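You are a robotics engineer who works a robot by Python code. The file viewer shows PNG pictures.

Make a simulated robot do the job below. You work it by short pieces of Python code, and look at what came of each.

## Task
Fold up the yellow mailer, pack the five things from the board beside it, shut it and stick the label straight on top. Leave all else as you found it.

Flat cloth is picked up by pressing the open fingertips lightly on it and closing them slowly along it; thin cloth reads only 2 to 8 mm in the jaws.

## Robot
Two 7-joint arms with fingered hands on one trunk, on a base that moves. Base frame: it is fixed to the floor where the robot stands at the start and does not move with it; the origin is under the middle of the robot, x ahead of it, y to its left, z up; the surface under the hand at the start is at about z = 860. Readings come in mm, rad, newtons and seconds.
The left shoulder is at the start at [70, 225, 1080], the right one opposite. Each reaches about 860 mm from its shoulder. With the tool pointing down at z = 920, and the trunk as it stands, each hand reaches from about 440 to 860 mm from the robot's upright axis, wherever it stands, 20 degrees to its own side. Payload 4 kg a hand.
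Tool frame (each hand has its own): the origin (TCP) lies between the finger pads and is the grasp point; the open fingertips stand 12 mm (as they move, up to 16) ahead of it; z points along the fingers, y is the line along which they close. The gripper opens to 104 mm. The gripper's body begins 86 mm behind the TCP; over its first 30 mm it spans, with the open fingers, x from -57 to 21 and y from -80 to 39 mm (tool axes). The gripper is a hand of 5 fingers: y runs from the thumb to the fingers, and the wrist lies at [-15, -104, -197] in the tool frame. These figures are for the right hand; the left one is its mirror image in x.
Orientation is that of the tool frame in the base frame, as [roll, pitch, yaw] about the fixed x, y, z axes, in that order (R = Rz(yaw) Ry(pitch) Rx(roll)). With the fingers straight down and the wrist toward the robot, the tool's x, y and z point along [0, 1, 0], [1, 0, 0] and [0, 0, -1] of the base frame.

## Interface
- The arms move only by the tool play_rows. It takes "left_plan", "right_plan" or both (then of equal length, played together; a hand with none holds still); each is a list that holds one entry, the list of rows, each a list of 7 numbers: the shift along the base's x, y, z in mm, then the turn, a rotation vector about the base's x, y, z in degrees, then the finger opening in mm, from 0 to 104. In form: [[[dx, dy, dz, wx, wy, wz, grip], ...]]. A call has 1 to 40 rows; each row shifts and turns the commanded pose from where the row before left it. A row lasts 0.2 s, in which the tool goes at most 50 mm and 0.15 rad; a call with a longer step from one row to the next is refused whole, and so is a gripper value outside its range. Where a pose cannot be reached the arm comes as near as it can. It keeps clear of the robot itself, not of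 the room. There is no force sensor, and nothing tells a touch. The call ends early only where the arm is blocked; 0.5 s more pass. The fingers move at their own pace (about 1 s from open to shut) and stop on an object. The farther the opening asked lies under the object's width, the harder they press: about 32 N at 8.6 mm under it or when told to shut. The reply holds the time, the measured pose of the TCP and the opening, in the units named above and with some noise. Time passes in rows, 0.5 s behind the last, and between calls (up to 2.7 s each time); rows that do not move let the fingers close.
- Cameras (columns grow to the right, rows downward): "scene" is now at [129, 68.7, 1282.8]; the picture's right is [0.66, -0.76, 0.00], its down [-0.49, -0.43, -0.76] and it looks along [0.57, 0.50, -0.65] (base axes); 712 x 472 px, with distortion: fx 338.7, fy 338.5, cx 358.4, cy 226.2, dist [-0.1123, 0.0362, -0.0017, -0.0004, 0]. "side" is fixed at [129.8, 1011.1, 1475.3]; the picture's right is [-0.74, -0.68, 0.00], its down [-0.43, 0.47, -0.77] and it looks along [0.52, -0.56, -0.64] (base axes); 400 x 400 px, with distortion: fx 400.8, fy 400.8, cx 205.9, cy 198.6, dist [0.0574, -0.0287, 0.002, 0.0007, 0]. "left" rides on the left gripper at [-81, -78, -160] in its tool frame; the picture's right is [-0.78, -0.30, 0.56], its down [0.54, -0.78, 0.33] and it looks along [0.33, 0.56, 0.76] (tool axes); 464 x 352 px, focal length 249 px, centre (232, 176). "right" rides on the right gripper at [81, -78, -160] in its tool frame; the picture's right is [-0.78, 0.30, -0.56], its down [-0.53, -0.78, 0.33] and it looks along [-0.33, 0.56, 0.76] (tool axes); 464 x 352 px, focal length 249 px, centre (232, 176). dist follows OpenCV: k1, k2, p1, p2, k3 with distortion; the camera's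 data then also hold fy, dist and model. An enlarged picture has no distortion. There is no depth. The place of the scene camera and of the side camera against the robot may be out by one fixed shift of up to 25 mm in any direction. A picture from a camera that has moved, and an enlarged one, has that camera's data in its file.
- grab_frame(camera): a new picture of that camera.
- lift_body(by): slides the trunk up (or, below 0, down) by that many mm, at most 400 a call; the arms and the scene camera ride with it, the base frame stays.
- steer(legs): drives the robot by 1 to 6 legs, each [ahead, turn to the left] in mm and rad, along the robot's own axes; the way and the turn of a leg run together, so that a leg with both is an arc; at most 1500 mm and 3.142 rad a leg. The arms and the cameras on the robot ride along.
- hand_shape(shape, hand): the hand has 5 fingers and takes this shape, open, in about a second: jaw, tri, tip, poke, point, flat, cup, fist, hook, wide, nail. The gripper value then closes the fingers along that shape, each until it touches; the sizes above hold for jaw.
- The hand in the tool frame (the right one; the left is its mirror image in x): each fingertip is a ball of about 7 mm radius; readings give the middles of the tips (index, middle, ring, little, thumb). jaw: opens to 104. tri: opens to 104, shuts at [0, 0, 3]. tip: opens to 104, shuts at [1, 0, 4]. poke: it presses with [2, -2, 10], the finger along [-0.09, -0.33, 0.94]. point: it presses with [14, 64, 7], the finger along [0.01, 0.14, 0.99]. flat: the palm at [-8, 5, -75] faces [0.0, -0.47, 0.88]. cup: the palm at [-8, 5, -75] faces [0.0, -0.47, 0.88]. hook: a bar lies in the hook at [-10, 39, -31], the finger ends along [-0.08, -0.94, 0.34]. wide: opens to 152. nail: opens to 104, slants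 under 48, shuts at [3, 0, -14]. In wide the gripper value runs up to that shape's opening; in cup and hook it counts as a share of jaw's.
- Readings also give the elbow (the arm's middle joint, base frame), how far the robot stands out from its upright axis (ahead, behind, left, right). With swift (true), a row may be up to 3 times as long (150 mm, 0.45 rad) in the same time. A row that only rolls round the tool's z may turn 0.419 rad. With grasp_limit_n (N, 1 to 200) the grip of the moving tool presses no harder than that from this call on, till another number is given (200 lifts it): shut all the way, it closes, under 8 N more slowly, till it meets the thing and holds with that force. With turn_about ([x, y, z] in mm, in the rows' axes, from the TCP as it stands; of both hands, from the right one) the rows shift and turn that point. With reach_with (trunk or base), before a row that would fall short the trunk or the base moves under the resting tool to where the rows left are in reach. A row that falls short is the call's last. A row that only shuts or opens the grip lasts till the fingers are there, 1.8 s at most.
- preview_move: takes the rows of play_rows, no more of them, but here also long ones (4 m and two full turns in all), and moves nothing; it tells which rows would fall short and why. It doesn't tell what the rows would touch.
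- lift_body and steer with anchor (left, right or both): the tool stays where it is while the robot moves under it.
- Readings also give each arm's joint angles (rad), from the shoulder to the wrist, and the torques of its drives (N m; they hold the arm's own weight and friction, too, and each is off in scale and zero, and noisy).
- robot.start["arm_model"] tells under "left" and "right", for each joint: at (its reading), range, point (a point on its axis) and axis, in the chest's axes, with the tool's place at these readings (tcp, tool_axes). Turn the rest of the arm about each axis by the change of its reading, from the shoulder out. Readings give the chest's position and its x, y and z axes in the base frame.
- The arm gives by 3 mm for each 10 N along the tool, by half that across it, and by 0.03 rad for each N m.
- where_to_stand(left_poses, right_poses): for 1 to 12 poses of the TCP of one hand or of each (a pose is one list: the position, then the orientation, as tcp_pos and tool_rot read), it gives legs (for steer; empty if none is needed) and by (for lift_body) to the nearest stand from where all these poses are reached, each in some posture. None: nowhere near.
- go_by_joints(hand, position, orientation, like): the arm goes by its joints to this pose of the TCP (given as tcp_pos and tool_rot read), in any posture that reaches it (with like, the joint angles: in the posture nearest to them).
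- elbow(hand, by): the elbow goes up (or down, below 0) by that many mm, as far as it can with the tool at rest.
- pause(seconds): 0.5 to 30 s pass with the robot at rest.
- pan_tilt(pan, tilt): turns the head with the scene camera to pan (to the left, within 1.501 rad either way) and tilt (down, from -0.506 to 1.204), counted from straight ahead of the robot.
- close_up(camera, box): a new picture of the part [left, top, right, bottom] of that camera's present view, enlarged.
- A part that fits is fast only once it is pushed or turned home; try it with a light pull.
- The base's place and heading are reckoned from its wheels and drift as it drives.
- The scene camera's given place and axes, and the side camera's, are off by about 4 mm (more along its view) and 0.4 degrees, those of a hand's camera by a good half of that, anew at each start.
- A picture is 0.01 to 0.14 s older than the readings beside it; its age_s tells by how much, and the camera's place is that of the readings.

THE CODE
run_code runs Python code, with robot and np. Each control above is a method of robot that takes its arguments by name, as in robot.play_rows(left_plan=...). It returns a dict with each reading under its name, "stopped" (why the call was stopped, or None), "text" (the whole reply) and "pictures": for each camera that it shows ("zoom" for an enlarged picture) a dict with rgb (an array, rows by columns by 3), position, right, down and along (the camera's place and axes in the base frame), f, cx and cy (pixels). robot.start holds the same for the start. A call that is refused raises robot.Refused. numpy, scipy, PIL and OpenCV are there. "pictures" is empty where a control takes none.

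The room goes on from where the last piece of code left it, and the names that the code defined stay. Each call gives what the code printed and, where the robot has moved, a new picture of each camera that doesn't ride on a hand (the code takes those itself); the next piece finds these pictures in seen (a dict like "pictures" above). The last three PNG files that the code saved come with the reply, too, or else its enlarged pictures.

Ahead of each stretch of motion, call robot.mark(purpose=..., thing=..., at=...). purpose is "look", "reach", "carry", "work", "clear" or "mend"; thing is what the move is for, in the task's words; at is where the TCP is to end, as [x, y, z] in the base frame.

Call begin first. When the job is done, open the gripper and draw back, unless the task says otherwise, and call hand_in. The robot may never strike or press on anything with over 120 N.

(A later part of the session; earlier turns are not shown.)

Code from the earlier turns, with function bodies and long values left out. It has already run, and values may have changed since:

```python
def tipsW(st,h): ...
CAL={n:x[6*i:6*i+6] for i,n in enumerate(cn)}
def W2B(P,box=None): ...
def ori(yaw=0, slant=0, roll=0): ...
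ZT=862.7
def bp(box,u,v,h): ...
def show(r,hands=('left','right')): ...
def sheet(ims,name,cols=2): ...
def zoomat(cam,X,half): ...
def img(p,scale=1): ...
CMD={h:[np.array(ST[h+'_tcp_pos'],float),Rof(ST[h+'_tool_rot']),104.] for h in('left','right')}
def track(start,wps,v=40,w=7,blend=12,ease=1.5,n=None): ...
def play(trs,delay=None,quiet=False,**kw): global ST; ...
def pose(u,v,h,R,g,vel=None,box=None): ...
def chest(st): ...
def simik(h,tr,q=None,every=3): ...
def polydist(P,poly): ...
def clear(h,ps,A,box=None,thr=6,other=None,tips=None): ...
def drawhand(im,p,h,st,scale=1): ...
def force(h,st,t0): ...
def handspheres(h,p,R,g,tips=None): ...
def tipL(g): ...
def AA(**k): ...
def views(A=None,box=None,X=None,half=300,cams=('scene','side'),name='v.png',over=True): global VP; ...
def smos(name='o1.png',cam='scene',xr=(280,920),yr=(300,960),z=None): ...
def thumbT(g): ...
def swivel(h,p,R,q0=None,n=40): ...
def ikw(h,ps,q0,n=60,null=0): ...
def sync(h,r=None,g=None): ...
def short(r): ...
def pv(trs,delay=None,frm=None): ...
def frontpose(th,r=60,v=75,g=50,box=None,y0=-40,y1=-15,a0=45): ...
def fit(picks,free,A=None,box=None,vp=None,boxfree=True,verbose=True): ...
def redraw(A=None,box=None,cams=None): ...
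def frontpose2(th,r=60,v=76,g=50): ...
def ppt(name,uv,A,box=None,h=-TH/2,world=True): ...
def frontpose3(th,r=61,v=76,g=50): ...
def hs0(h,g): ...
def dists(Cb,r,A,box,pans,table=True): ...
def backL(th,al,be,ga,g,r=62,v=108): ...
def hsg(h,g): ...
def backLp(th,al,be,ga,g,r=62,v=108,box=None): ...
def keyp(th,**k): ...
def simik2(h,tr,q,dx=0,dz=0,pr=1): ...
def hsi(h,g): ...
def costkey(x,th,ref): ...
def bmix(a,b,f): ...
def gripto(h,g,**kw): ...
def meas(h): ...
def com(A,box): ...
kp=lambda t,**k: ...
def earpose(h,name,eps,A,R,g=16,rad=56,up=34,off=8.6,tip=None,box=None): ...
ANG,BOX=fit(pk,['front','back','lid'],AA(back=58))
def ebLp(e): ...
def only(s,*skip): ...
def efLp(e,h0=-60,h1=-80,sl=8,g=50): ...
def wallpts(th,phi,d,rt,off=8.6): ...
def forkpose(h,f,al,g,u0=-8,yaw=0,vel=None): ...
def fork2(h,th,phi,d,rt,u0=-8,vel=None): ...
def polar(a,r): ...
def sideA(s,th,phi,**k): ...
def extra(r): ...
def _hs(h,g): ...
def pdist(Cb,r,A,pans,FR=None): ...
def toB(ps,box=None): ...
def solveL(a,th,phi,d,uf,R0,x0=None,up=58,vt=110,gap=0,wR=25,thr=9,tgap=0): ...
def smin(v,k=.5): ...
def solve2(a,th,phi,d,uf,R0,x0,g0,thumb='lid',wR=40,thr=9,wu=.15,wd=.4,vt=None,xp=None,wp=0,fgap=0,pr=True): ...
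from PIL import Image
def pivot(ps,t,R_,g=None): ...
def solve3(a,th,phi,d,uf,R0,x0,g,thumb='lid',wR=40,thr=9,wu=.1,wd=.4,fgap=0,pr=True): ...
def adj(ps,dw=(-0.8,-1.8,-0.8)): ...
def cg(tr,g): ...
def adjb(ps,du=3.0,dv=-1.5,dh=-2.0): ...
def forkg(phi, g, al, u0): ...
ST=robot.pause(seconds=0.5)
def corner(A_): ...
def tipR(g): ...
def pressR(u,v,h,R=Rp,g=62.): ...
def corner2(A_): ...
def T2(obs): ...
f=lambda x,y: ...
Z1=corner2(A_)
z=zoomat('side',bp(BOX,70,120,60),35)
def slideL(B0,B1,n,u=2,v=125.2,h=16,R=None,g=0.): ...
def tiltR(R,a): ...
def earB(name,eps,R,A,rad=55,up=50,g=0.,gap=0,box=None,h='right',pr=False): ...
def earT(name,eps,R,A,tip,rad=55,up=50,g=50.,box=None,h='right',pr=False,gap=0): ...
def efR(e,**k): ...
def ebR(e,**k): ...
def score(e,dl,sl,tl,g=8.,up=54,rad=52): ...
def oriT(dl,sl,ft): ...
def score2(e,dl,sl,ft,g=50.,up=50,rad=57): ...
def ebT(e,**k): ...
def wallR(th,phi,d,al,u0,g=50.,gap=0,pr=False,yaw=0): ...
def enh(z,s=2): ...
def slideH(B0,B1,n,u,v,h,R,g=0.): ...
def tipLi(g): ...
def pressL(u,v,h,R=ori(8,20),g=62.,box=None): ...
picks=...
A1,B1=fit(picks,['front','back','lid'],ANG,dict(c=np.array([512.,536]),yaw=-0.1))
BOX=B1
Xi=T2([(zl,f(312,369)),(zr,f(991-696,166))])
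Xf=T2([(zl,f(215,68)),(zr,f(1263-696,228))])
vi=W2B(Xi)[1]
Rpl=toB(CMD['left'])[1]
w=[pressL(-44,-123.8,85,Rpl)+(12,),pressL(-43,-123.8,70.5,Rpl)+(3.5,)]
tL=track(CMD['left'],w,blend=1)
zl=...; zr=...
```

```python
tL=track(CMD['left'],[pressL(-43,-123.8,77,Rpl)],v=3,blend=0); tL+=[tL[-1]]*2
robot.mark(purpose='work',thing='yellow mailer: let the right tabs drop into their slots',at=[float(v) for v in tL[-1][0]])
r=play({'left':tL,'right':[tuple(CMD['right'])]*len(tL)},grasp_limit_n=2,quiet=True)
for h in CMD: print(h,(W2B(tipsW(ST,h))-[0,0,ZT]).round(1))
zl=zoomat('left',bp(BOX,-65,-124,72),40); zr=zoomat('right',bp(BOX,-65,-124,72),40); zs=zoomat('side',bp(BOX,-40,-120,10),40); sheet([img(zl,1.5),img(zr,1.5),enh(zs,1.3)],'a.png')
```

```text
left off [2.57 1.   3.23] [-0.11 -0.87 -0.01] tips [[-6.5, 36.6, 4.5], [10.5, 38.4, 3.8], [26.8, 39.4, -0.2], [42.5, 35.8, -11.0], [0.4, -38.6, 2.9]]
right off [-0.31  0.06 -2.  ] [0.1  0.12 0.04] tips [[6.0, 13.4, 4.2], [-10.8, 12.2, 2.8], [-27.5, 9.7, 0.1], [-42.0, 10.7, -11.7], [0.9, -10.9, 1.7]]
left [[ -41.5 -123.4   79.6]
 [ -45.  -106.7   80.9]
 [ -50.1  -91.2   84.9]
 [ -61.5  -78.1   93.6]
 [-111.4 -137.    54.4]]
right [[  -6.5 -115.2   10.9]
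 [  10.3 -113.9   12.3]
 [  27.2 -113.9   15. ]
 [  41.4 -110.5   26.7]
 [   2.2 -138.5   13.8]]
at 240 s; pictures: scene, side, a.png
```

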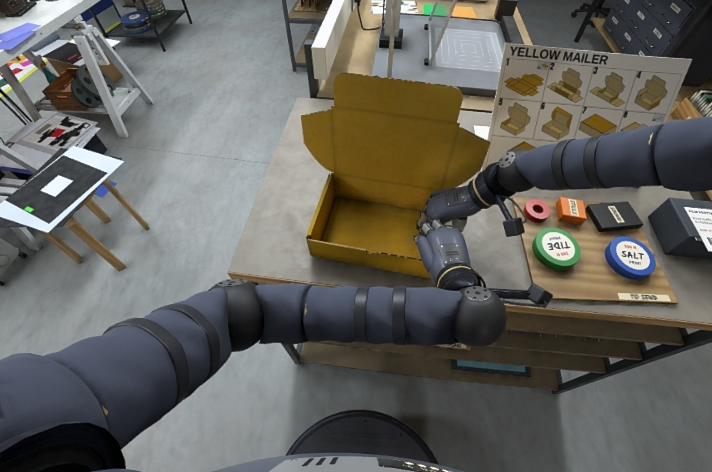

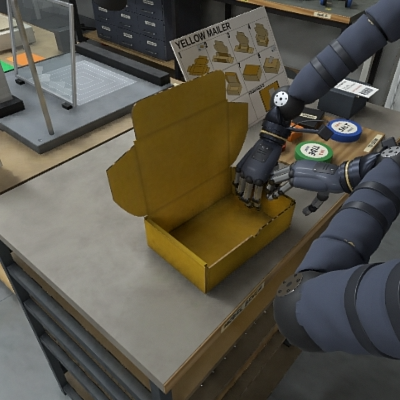

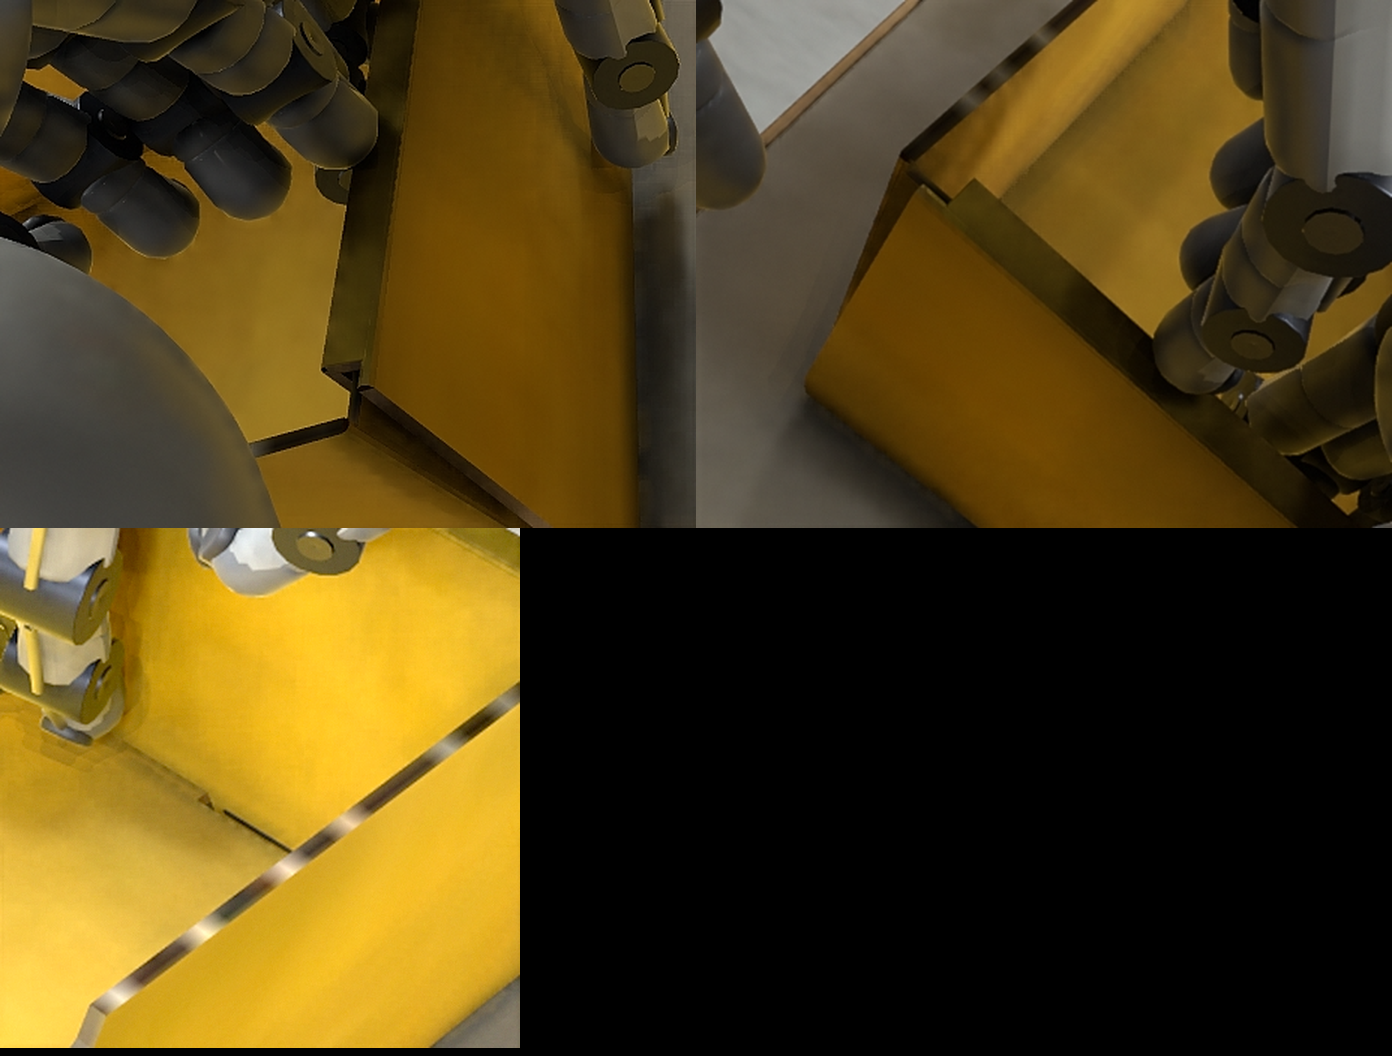

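```python
a=z['rgb'].astype(float); b=Z1[3]['rgb'].astype(float); print(a.shape,b.shape)
d=np.clip(128+4*(a-b).mean(-1),0,255).astype(np.uint8)
sheet([enh(Z1[3],1.5),enh(z,1.5),Image.fromarray(d).convert('RGB').resize((600,600))],'a.png',cols=3)
```

```text
(400, 400, 3) (400, 400, 3)
at 240 s; pictures: a.png
```

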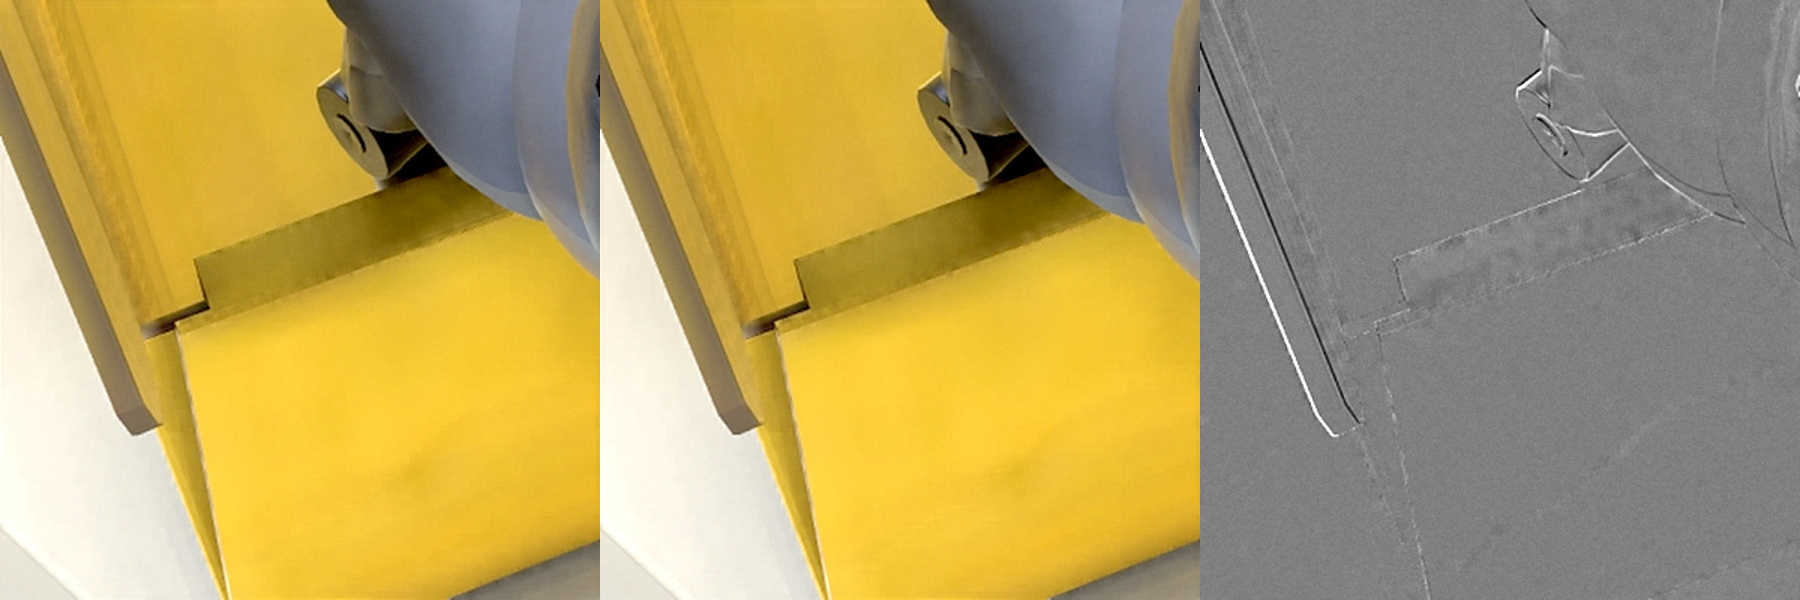

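```python
wA=pressL(-52,-114,110,Rpl); wB=pose(-115,60,125,ori(-12,12),62.)
tL=track(CMD['left'],[wA+(14,),wB],v=35,w=7,blend=8)
print([clear('left',t,ANG,thr=6,other=meas('right')) for t in tL[2:]])
if pv({'left':tL}):
    robot.mark(purpose='clear',thing='yellow mailer: take the finger off the right wall',at=[float(v) for v in wB[0]])
    r=play({'left':tL},grasp_limit_n=200,quiet=True); print((W2B(tipsW(ST,'right'))-[0,0,ZT]).round(1),ST['right_grip_width'])
    zl=zoomat('left',bp(BOX,-35,-120,10),35); zl2=zoomat('left',bp(BOX,45,-120,10),35); zr=zoomat('right',bp(BOX,-65,-124,72),40); zs=zoomat('side',bp(BOX,-40,-120,10),40); sheet([enh(zl,1.5),enh(zl2,1.5),img(zr,1.5),enh(zs,1.3)],'a.png')
```

```text
['OTHER palm/indextip:23.7', 'OTHER palm/indextip:27.4', '', '', '', '', '', '']
10 rows; every row is in reach left 
left off [ 2.06 -0.11  0.6 ] [-0.25 -0.05 -0.27] tips [[-5.6, 37.6, 4.6], [10.5, 38.4, 3.8], [26.8, 39.4, -0.2], [41.7, 36.4, -11.2], [0.4, -38.6, 2.9]]
right off [-0.11  1.26 -0.6 ] [0.21 0.13 0.04] tips 
[[  -5.8 -116.1   12.8]
 [  10.4 -112.7   13.7]
 [  27.3 -112.6   16.4]
 [  41.5 -109.3   28.2]
 [   4.  -138.3   14.6]] 12.2
at 243 s; pictures: scene, side, a.png
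```

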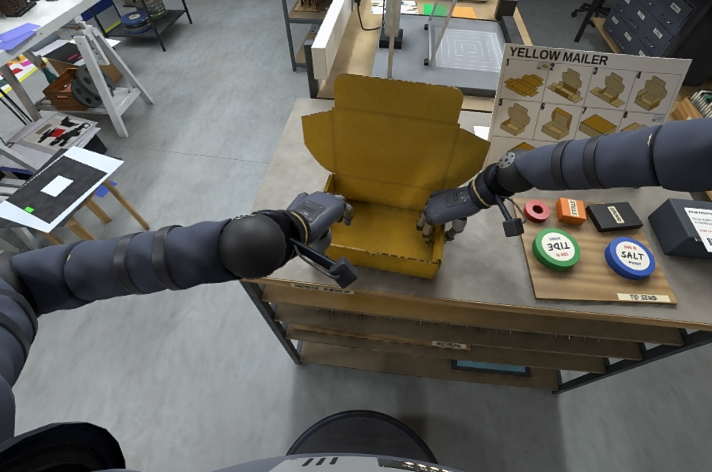

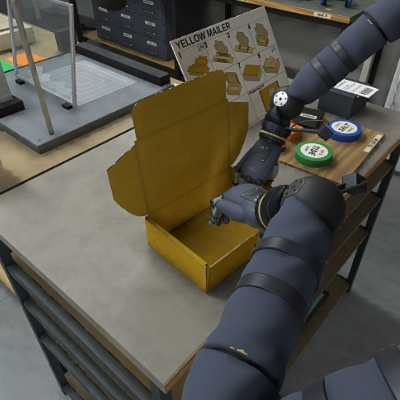

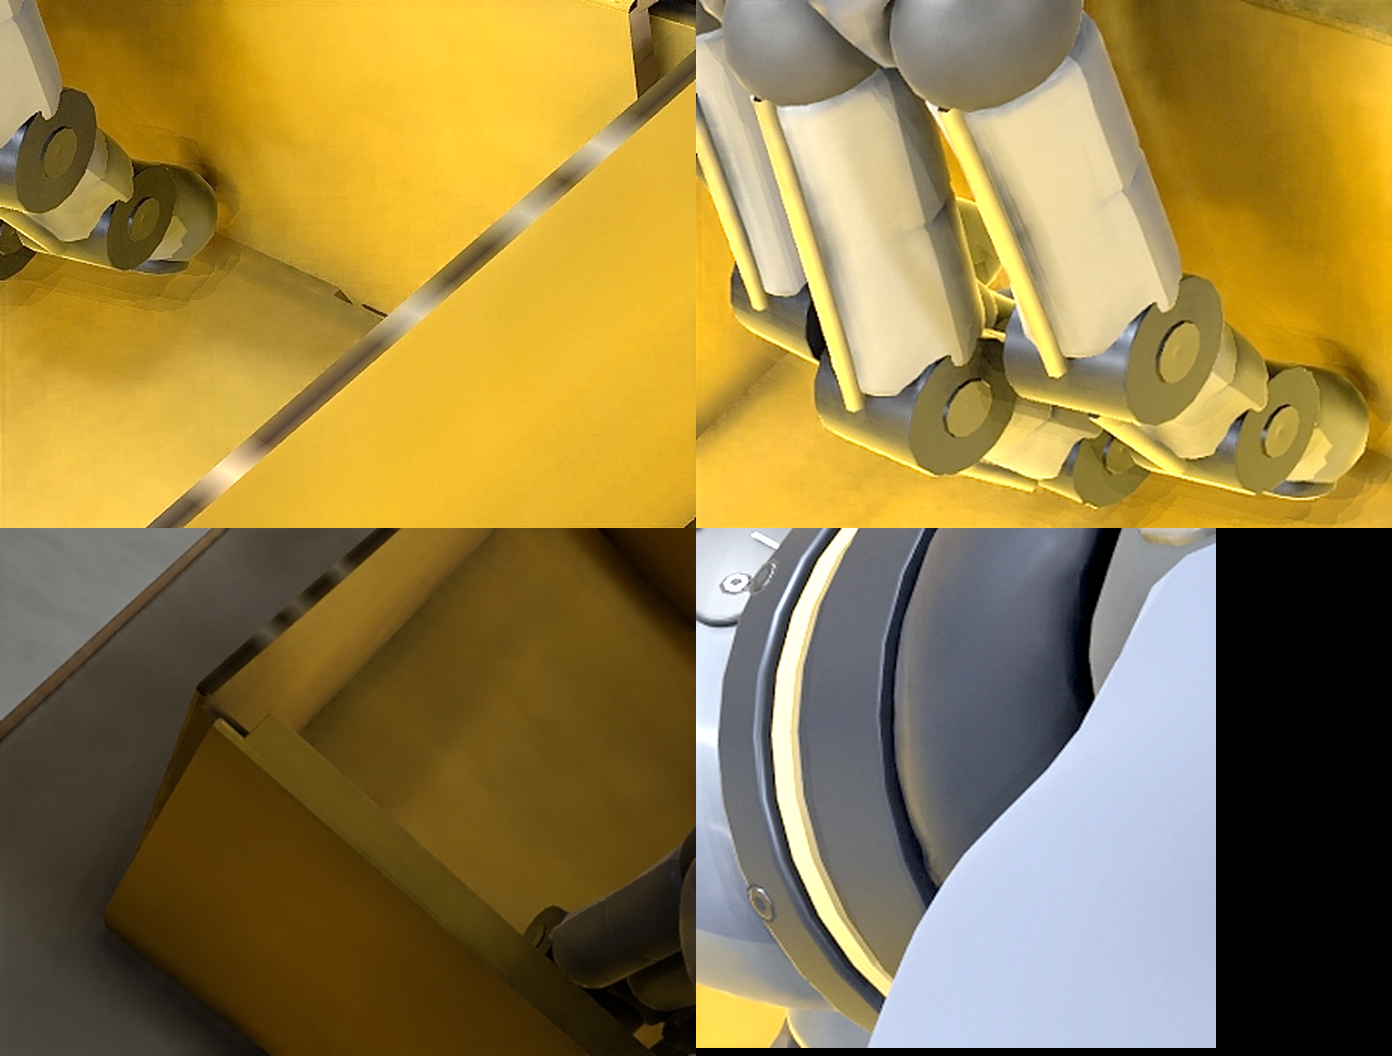

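```python
robot.mark(purpose='work',thing='yellow mailer: let go of the right wall to check its tabs',at=[float(v) for v in CMD['right'][0]])
r=play({'right':[(CMD['right'][0],CMD['right'][1],26.)]*3},grasp_limit_n=200,quiet=True); print((W2B(tipsW(ST,'right'))-[0,0,ZT]).round(1),ST['right_grip_width'])
zl=zoomat('left',bp(BOX,-30,-120,5),22); zl2=zoomat('left',bp(BOX,-60,-120,50),50); zr=zoomat('right',bp(BOX,-40,120,5),25); zs=zoomat('scene',bp(BOX,-40,-120,30),50); sheet([enh(zl,1.5),enh(zl2,1.5),enh(zr,1.5),enh(zs,1)],'a.png')
```

```text
left off [ 2.06 -0.11  0.5 ] [-0.11  0.02 -0.27] tips 
right off [-1.31  0.96 -1.3 ] [0.1  0.12 0.04] tips [[6.5, 20.5, 3.9], [-11.1, 19.7, 3.6], [-27.0, 21.1, 0.4], [-42.5, 21.5, -11.8], [-0.6, -20.3, 3.2]]
[[  -9.1 -107.5   11.8]
 [   8.4 -105.6   12.1]
 [  24.  -101.8   15.2]
 [  39.2  -99.    27.4]
 [   4.  -146.8   13.1]] 24.9
at 246 s; pictures: scene, side, a.png
```

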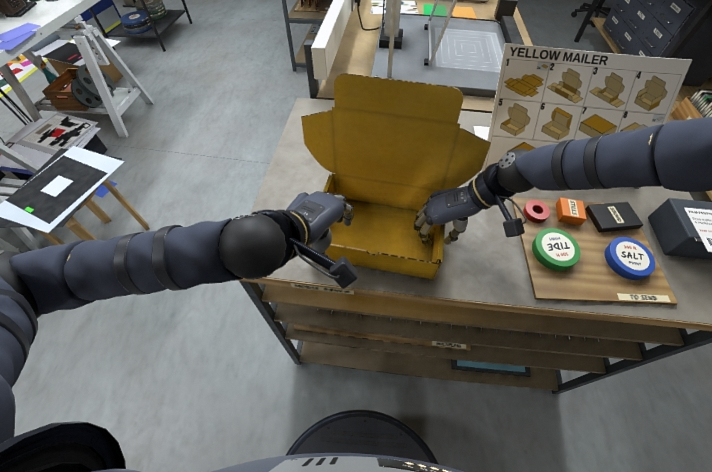

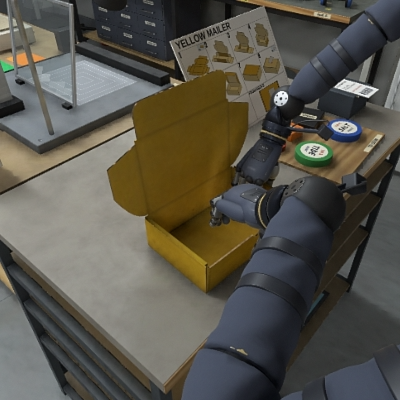

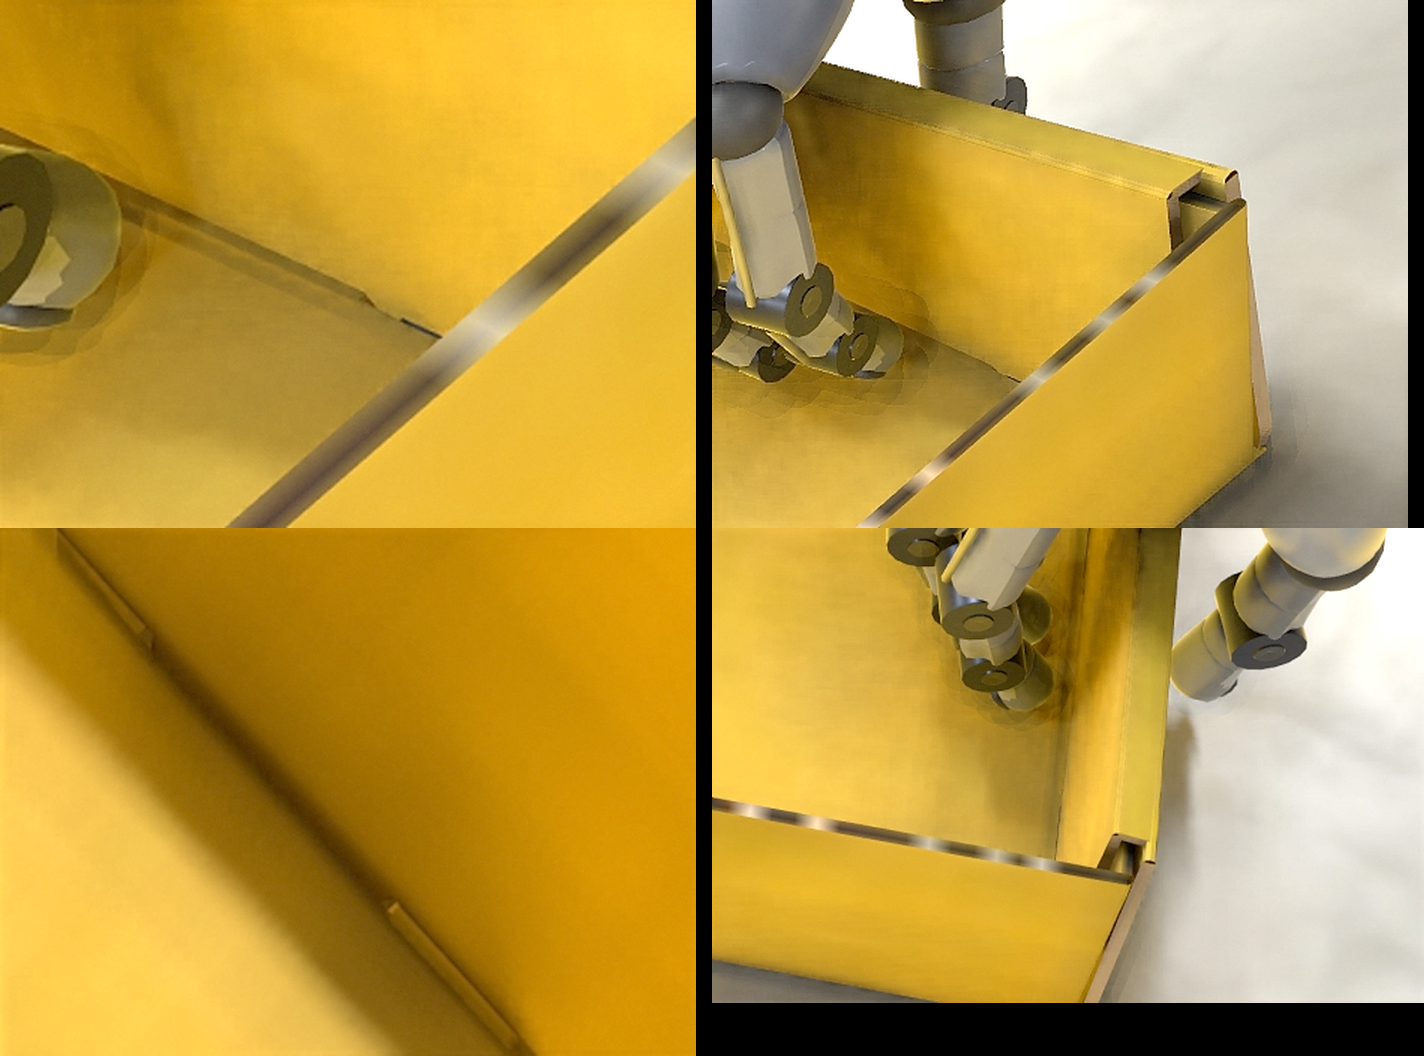

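```python
park=pose(-5,225,95,ori(-70,20),62.)
tL=track(CMD['left'],[pose(-70,160,130,ori(-45,16),62.),park],v=32,w=7,blend=12)
print([clear('left',t,ANG,thr=15) for t in tL])
if pv({'left':tL}):
    robot.mark(purpose='clear',thing='left hand out of the way, beside the mailer',at=[float(v) for v in park[0]])
    r=play({'left':tL},quiet=True)
    zl=zoomat('left',bp(BOX,-45,-120,5),35); zl2=zoomat('left',bp(BOX,50,-120,5),35); zr=zoomat('right',bp(BOX,-45,120,5),35); zr2=zoomat('right',bp(BOX,45,120,5),35); sheet([enh(zl,1.5),enh(zl2,1.5),enh(zr,1.5),enh(zr2,1.5)],'a.png')
```

```text
['', '', '', '', '', '', '', '', '', '']
10 rows; every row is in reach left 
left off [ 0.74 -0.76 -0.5 ] [-0.16 -0.16 -0.31] tips [[-5.6, 37.6, 4.6], [10.5, 38.4, 3.8], [26.8, 39.4, -0.2], [41.1, 33.7, -10.0], [0.4, -38.6, 2.9]]
right off [-1.51  1.16 -1.  ] [0.21 0.13 0.04] tips
at 248 s; pictures: scene, side, a.png
```

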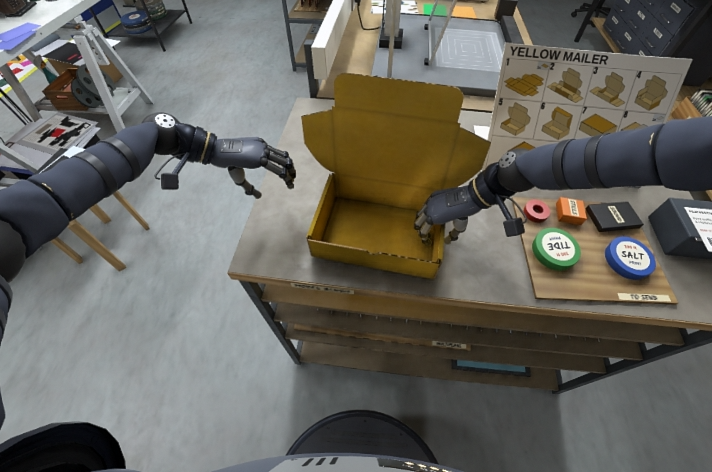

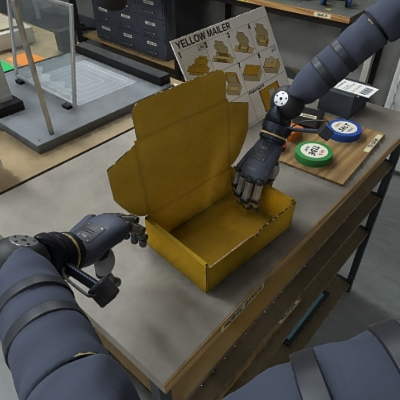

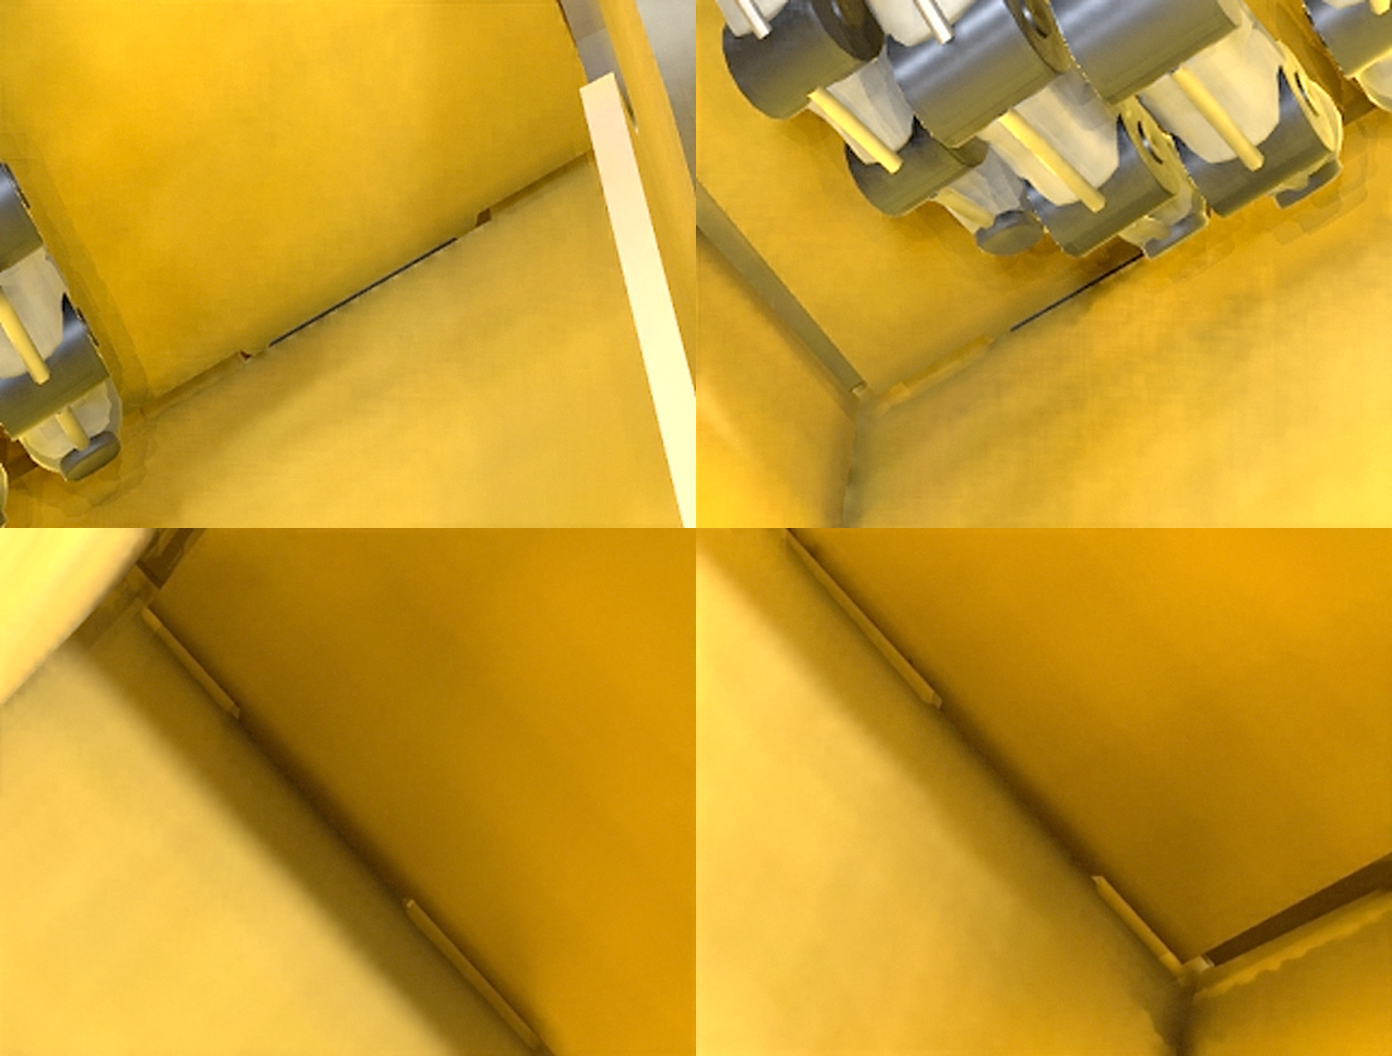

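```python
Rq=ori(90,4)
def pr3(v,h): return pose(*(np.array([-8,v,h])-Rq@np.array([0,20.2,3.8])),Rq,26.)
w=[pose(0,-125.5,60,ori(93,0),26.),pose(-3,-127,92,ori(91,2),26.),pr3(-123.6,92),pr3(-123.6,84)+(8,),pr3(-123.6,73)+(3.5,)]
tR=track(CMD['right'],w,v=22,blend=2)
for t in tR: print(toB(t)[0].round(),clear('right',t,ANG,thr=4))
if pv({'right':tR}):
    robot.mark(purpose='work',thing='yellow mailer: press the top of the right wall home',at=[float(v) for v in tR[-1][0]])
    r=play({'right':tR},quiet=True); print((W2B(tipsW(ST,'right'))-[0,0,ZT]).round(1))
    zl=zoomat('left',bp(BOX,-45,-120,5),35); zl2=zoomat('left',bp(BOX,50,-120,5),35); zr=zoomat('right',bp(BOX,-20,-122,72),50); zr2=zoomat('scene',bp(BOX,-20,-122,72),60); sheet([enh(zl,1.5),enh(zl2,1.5),enh(zr,1.5),enh(zr2,1)],'a.png')
```

```text
[   1. -127.   25.] 
[   1. -126.   44.] 
[  -1. -126.   66.] 
[  -3. -127.   87.] 
[  -7. -141.   94.] 
[  -8. -144.   89.] 
[  -8. -144.   84.] outR/middletip:2.1 outR/indextip:2.6 spR/middletip:0.1 spR/indextip:0.6 inR/middletip:1.5 inR/indextip:2.0
[  -8. -144.   80.] outR/middletip:-1.4 outR/indextip:-1.0 outR/ringtip:2.8 spR/middletip:-3.9 spR/indextip:-3.4 spR/ringtip:0.6 inR/middletip:-2.5 inR/indextip:-2.0 inR/ringtip:2.0
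[  -8. -144.   77.] outR/middletip:-3.5 outR/indextip:-3.3 outR/ringtip:-0.2 spR/middletip:-7.0 spR/indextip:-6.7 spR/ringtip:-2.7 inR/middletip:-5.8 inR/indextip:-5.3 inR/ringtip:-1.3
[  -8. -144.   75.] efR/indextip:3.9 outR/middletip:-3.7 outR/indextip:-3.7 outR/ringtip:-1.1 spR/indextip:-7.0 spR/middletip:-7.0 spR/ringtip:-3.9 inR/middletip:-6.6 inR/indextip:-6.4 inR/ringtip:-2.5
10 rows; every row is in reach right 
left off [-0.26  0.74  0.6 ] [-0.27 -0.19 -0.2 ] tips 
right off [-1.08  3.28  7.72] [ 0.7  -0.46 -0.05] tips [[6.5, 20.5, 3.9], [-11.0, 17.6, 2.1], [-27.0, 21.1, 0.4], [-42.5, 21.5, -11.8], [-0.6, -20.3, 3.2]]
[[ -15.8 -120.1   80.9]
 [   1.7 -123.1   82.5]
 [  17.7 -119.8   84.6]
 [  33.1 -120.4   96.9]
 [  -8.7 -160.8   78.2]]
at 251 s; pictures: scene, side, a.png
```

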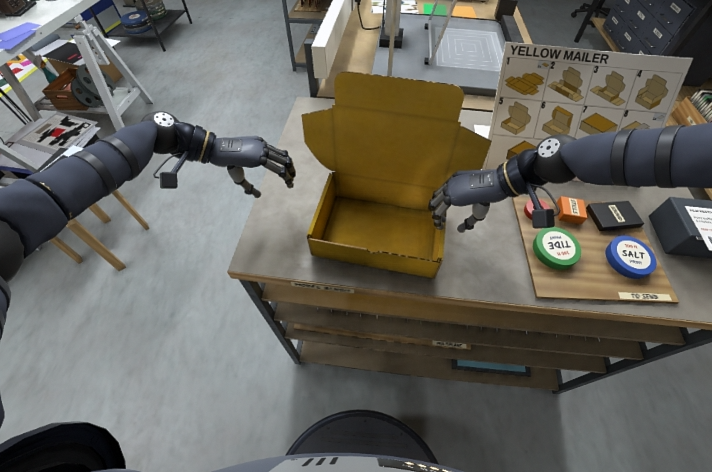

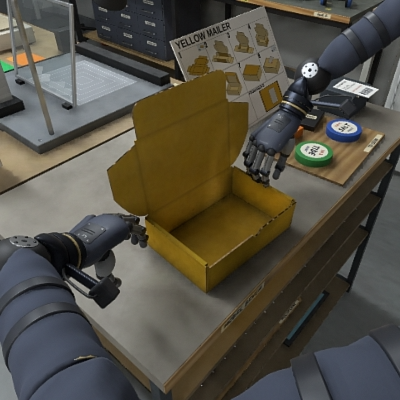

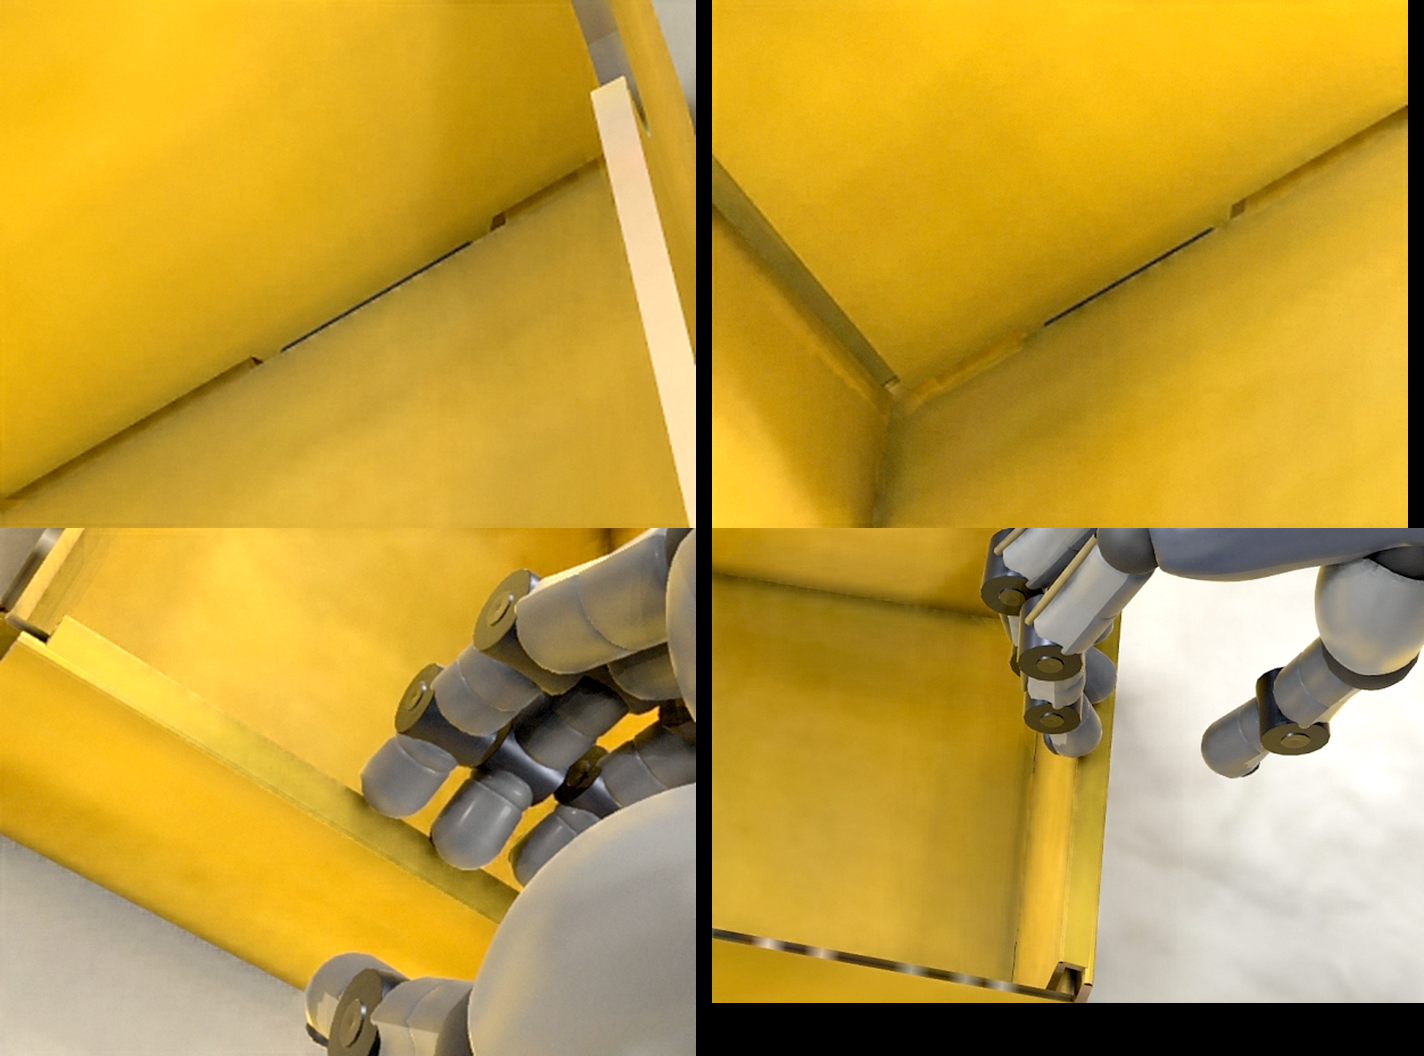

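```python
def avgzoom(cam,X,half,n=4):
    zs=[zoomat(cam,X,half) for _ in range(n)]; z=dict(zs[0]); z['rgb']=np.mean([q['rgb'].astype(float) for q in zs],0); return z
def st2(z,s=1.5):
    a=z['rgb'].astype(float); g=a[...,:2].mean(-1); lo,hi=np.percentile(g,0.05),np.percentile(g,99); g=np.clip((g-lo)/(hi-lo),0,1)*255
    return Image.fromarray(g.astype(np.uint8)).convert('RGB').resize((int(a.shape[1]*s),int(a.shape[0]*s)),Image.LANCZOS)
za=avgzoom('right',bp(BOX,-45,121,1),22); zb=avgzoom('right',bp(BOX,45,121,1),22); zc=avgzoom('left',bp(BOX,-45,-121,1),22); zd=avgzoom('scene',bp(BOX,45,121,1),30)
sheet([st2(za),st2(zb),st2(zc),st2(zd,1)],'a.png')
for z_ in(za,zc): print((W2B(z_['position'])-[0,0,ZT]).round(),z_['f'])
```

```text
[ -91. -230.  234.] 3205.1
[-125.  319.  218.] 3393.6
at 251 s; pictures: a.png
```

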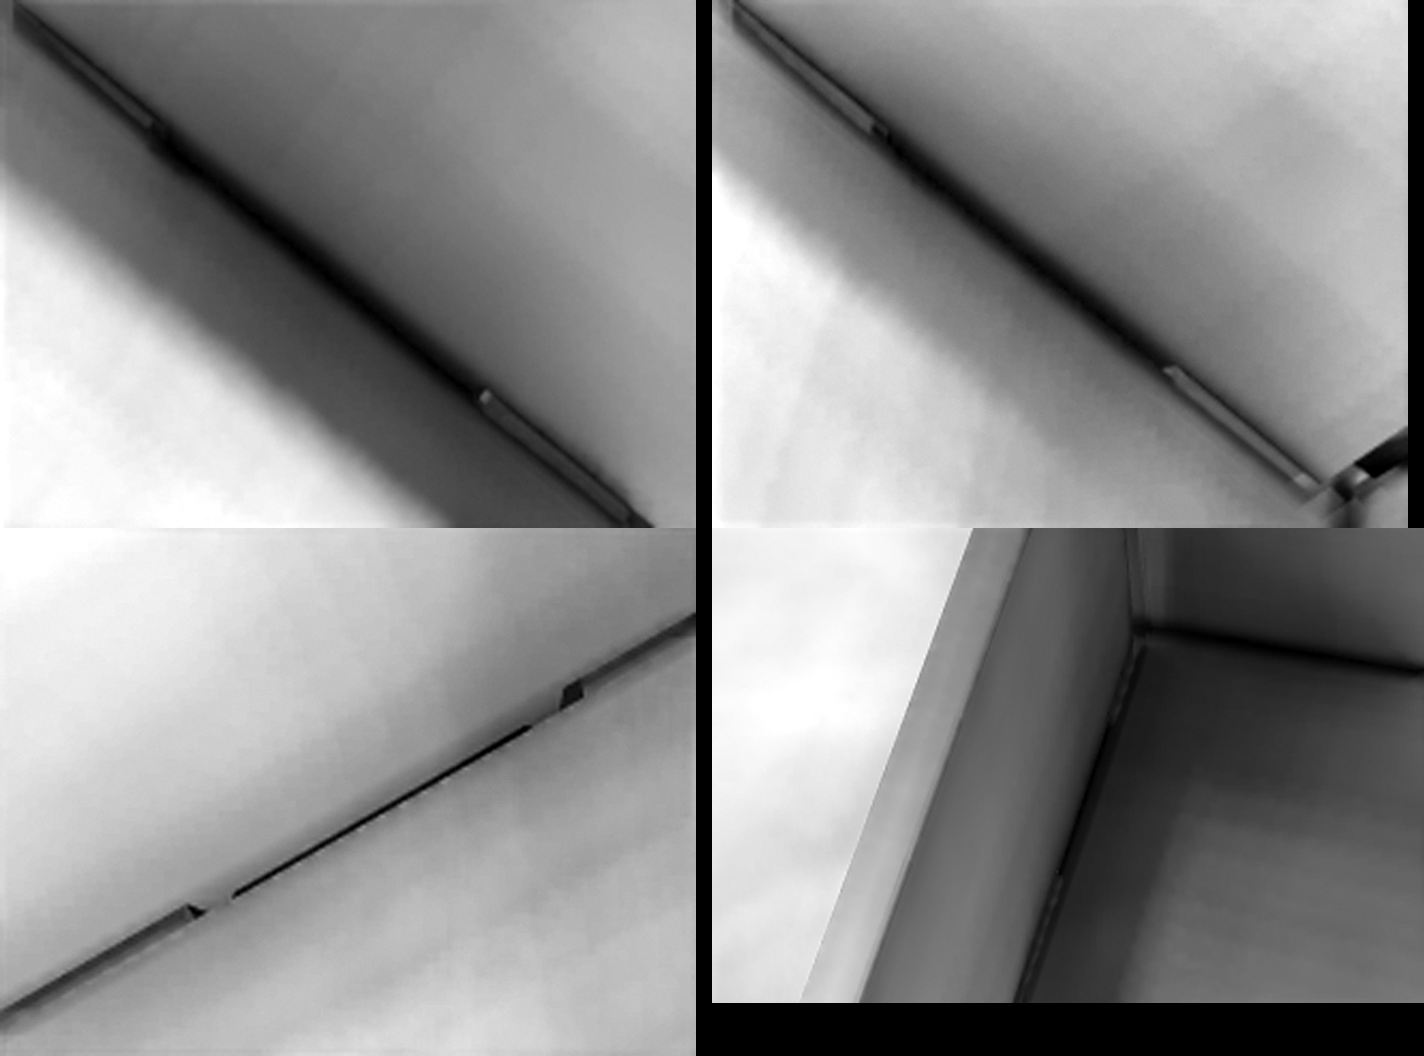

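```python
from scipy.ndimage import map_coordinates
def prof(z,p0,p1,fr,w=22):
    p0=np.array(p0)/1.5;p1=np.array(p1)/1.5;d=p1-p0;n=np.array([-d[1],d[0]])/np.linalg.norm(d); n*=np.sign(n[1]); ts=np.arange(-w,w+1,1.5)
    out=[]
    for c in range(3):
        out.append(np.mean([map_coordinates(z['rgb'][...,c],[(p0+d*f_)[1]+ts*n[1],(p0+d*f_)[0]+ts*n[0]],order=1) for f_ in np.linspace(*fr,12)],0))
    return np.array(out)
np.set_printoptions(linewidth=220)
for name,z_,a_,b_ in(('left',za,(155,140),(485,400)),('right',zc,(205,912-528),(562,708-528))):
    for fr in((.3,.7),(.03,.07),(1.1,1.25)):
        P_=prof(z_,a_,b_,fr,15); print(name,fr); print('  R',P_[0].round().astype(int)); print('  B',P_[2].round().astype(int))
```

```text
left (0.3, 0.7)
  R [58 54 50 46 43 40 38 35 33 31 30 32 34 37 41 45 49 52 55 57 59]
  B [0 0 0 0 0 0 0 0 0 0 0 0 0 1 1 1 1 1 1 1 1]
left (0.03, 0.07)
  R [54 50 45 42 38 36 34 31 28 28 30 33 36 39 43 48 53 58 63 65 67]
  B [0 0 0 0 0 0 0 0 0 0 0 0 1 1 1 1 1 1 2 1 1]
left (1.1, 1.25)
  R [79 75 71 66 61 53 46 47 55 59 59 57 56 54 49 44 43 47 51 55 58]
  B [0 0 0 0 1 0 0 0 1 1 0 0 0 1 1 0 0 1 1 1 2]
right (0.3, 0.7)
  R [89 87 85 83 80 78 77 74 56 28 26 56 77 79 81 83 85 87 89 91 93]
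  B [12 11 12 12 11 11 12 17 21 17 15 22 25 21 21 21 21 21 21 21 21]
right (0.03, 0.07)
  R [91 89 86 84 82 81 79 77 75 73 71 72 75 77 80 82 84 86 87 89 91]
  B [12 12 12 12 12 12 12 13 12 13 15 18 21 21 21 21 21 22 22 22 22]
right (1.1, 1.25)
  R [73 70 60 50 46 45 48 53 58 61 67 72 73 74 77 79 82 85 87 88 88]
  B [ 7  8  5  1  1  1  2  4  5  7 10 13 14 16 17 17 17 17 17 17 17]
at 251 s; pictures: none, as the robot has not moved
```

```python
Zs=zoomat('scene',np.array([570,80,880.]),130); Zd=zoomat('side',np.array([570,80,880.]),170)
img(Zs,2).save('a.png'); img(Zd,2.5).save('b.png'); show(ST)
print(CAL if 'CAL' in globals() else '')
```

```text
t 250.6 stopped: None base [-39.2, 498.3, 0.075] chest z 1296.6
left [518.4, 765.2, 958.3] [2.787, -0.002, 0.267] grip 61.3 jaw 
   q [1.009, 0.841, -1.215, 1.171, 2.288, -1.045, -1.487] tau [16.59, 4.92, 9.12, 1.83, 0.99, 0.23, 0.06] elbow [191.8, 981.3, 1179.4]
right [485.6, 400.1, 945.8] [3.059, 0.007, 3.062] grip 25.7 jaw 
   q [1.702, 0.693, -2.304, 1.576, -0.492, 0.483, 1.758] tau [12.08, 0.43, 1.37, -1.32, -0.62, -0.29, -0.17] elbow [316.2, 101.0, 1320.0]
{'scene': array([-3.97,  0.28, -2.16,  0.  ,  0.01, -0.  ]), 'side': array([-10.21,   0.02,  -5.96,  -0.  ,  -0.  ,  -0.01]), 'left': array([ 1.91,  0.22, -1.58, -0.  , -0.  , -0.  ]), 'right': array([ 0.09, -0.14, -0.32, -0.  ,  0.  ,  0.  ])}
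at 251 s; pictures: a.png, b.png
```

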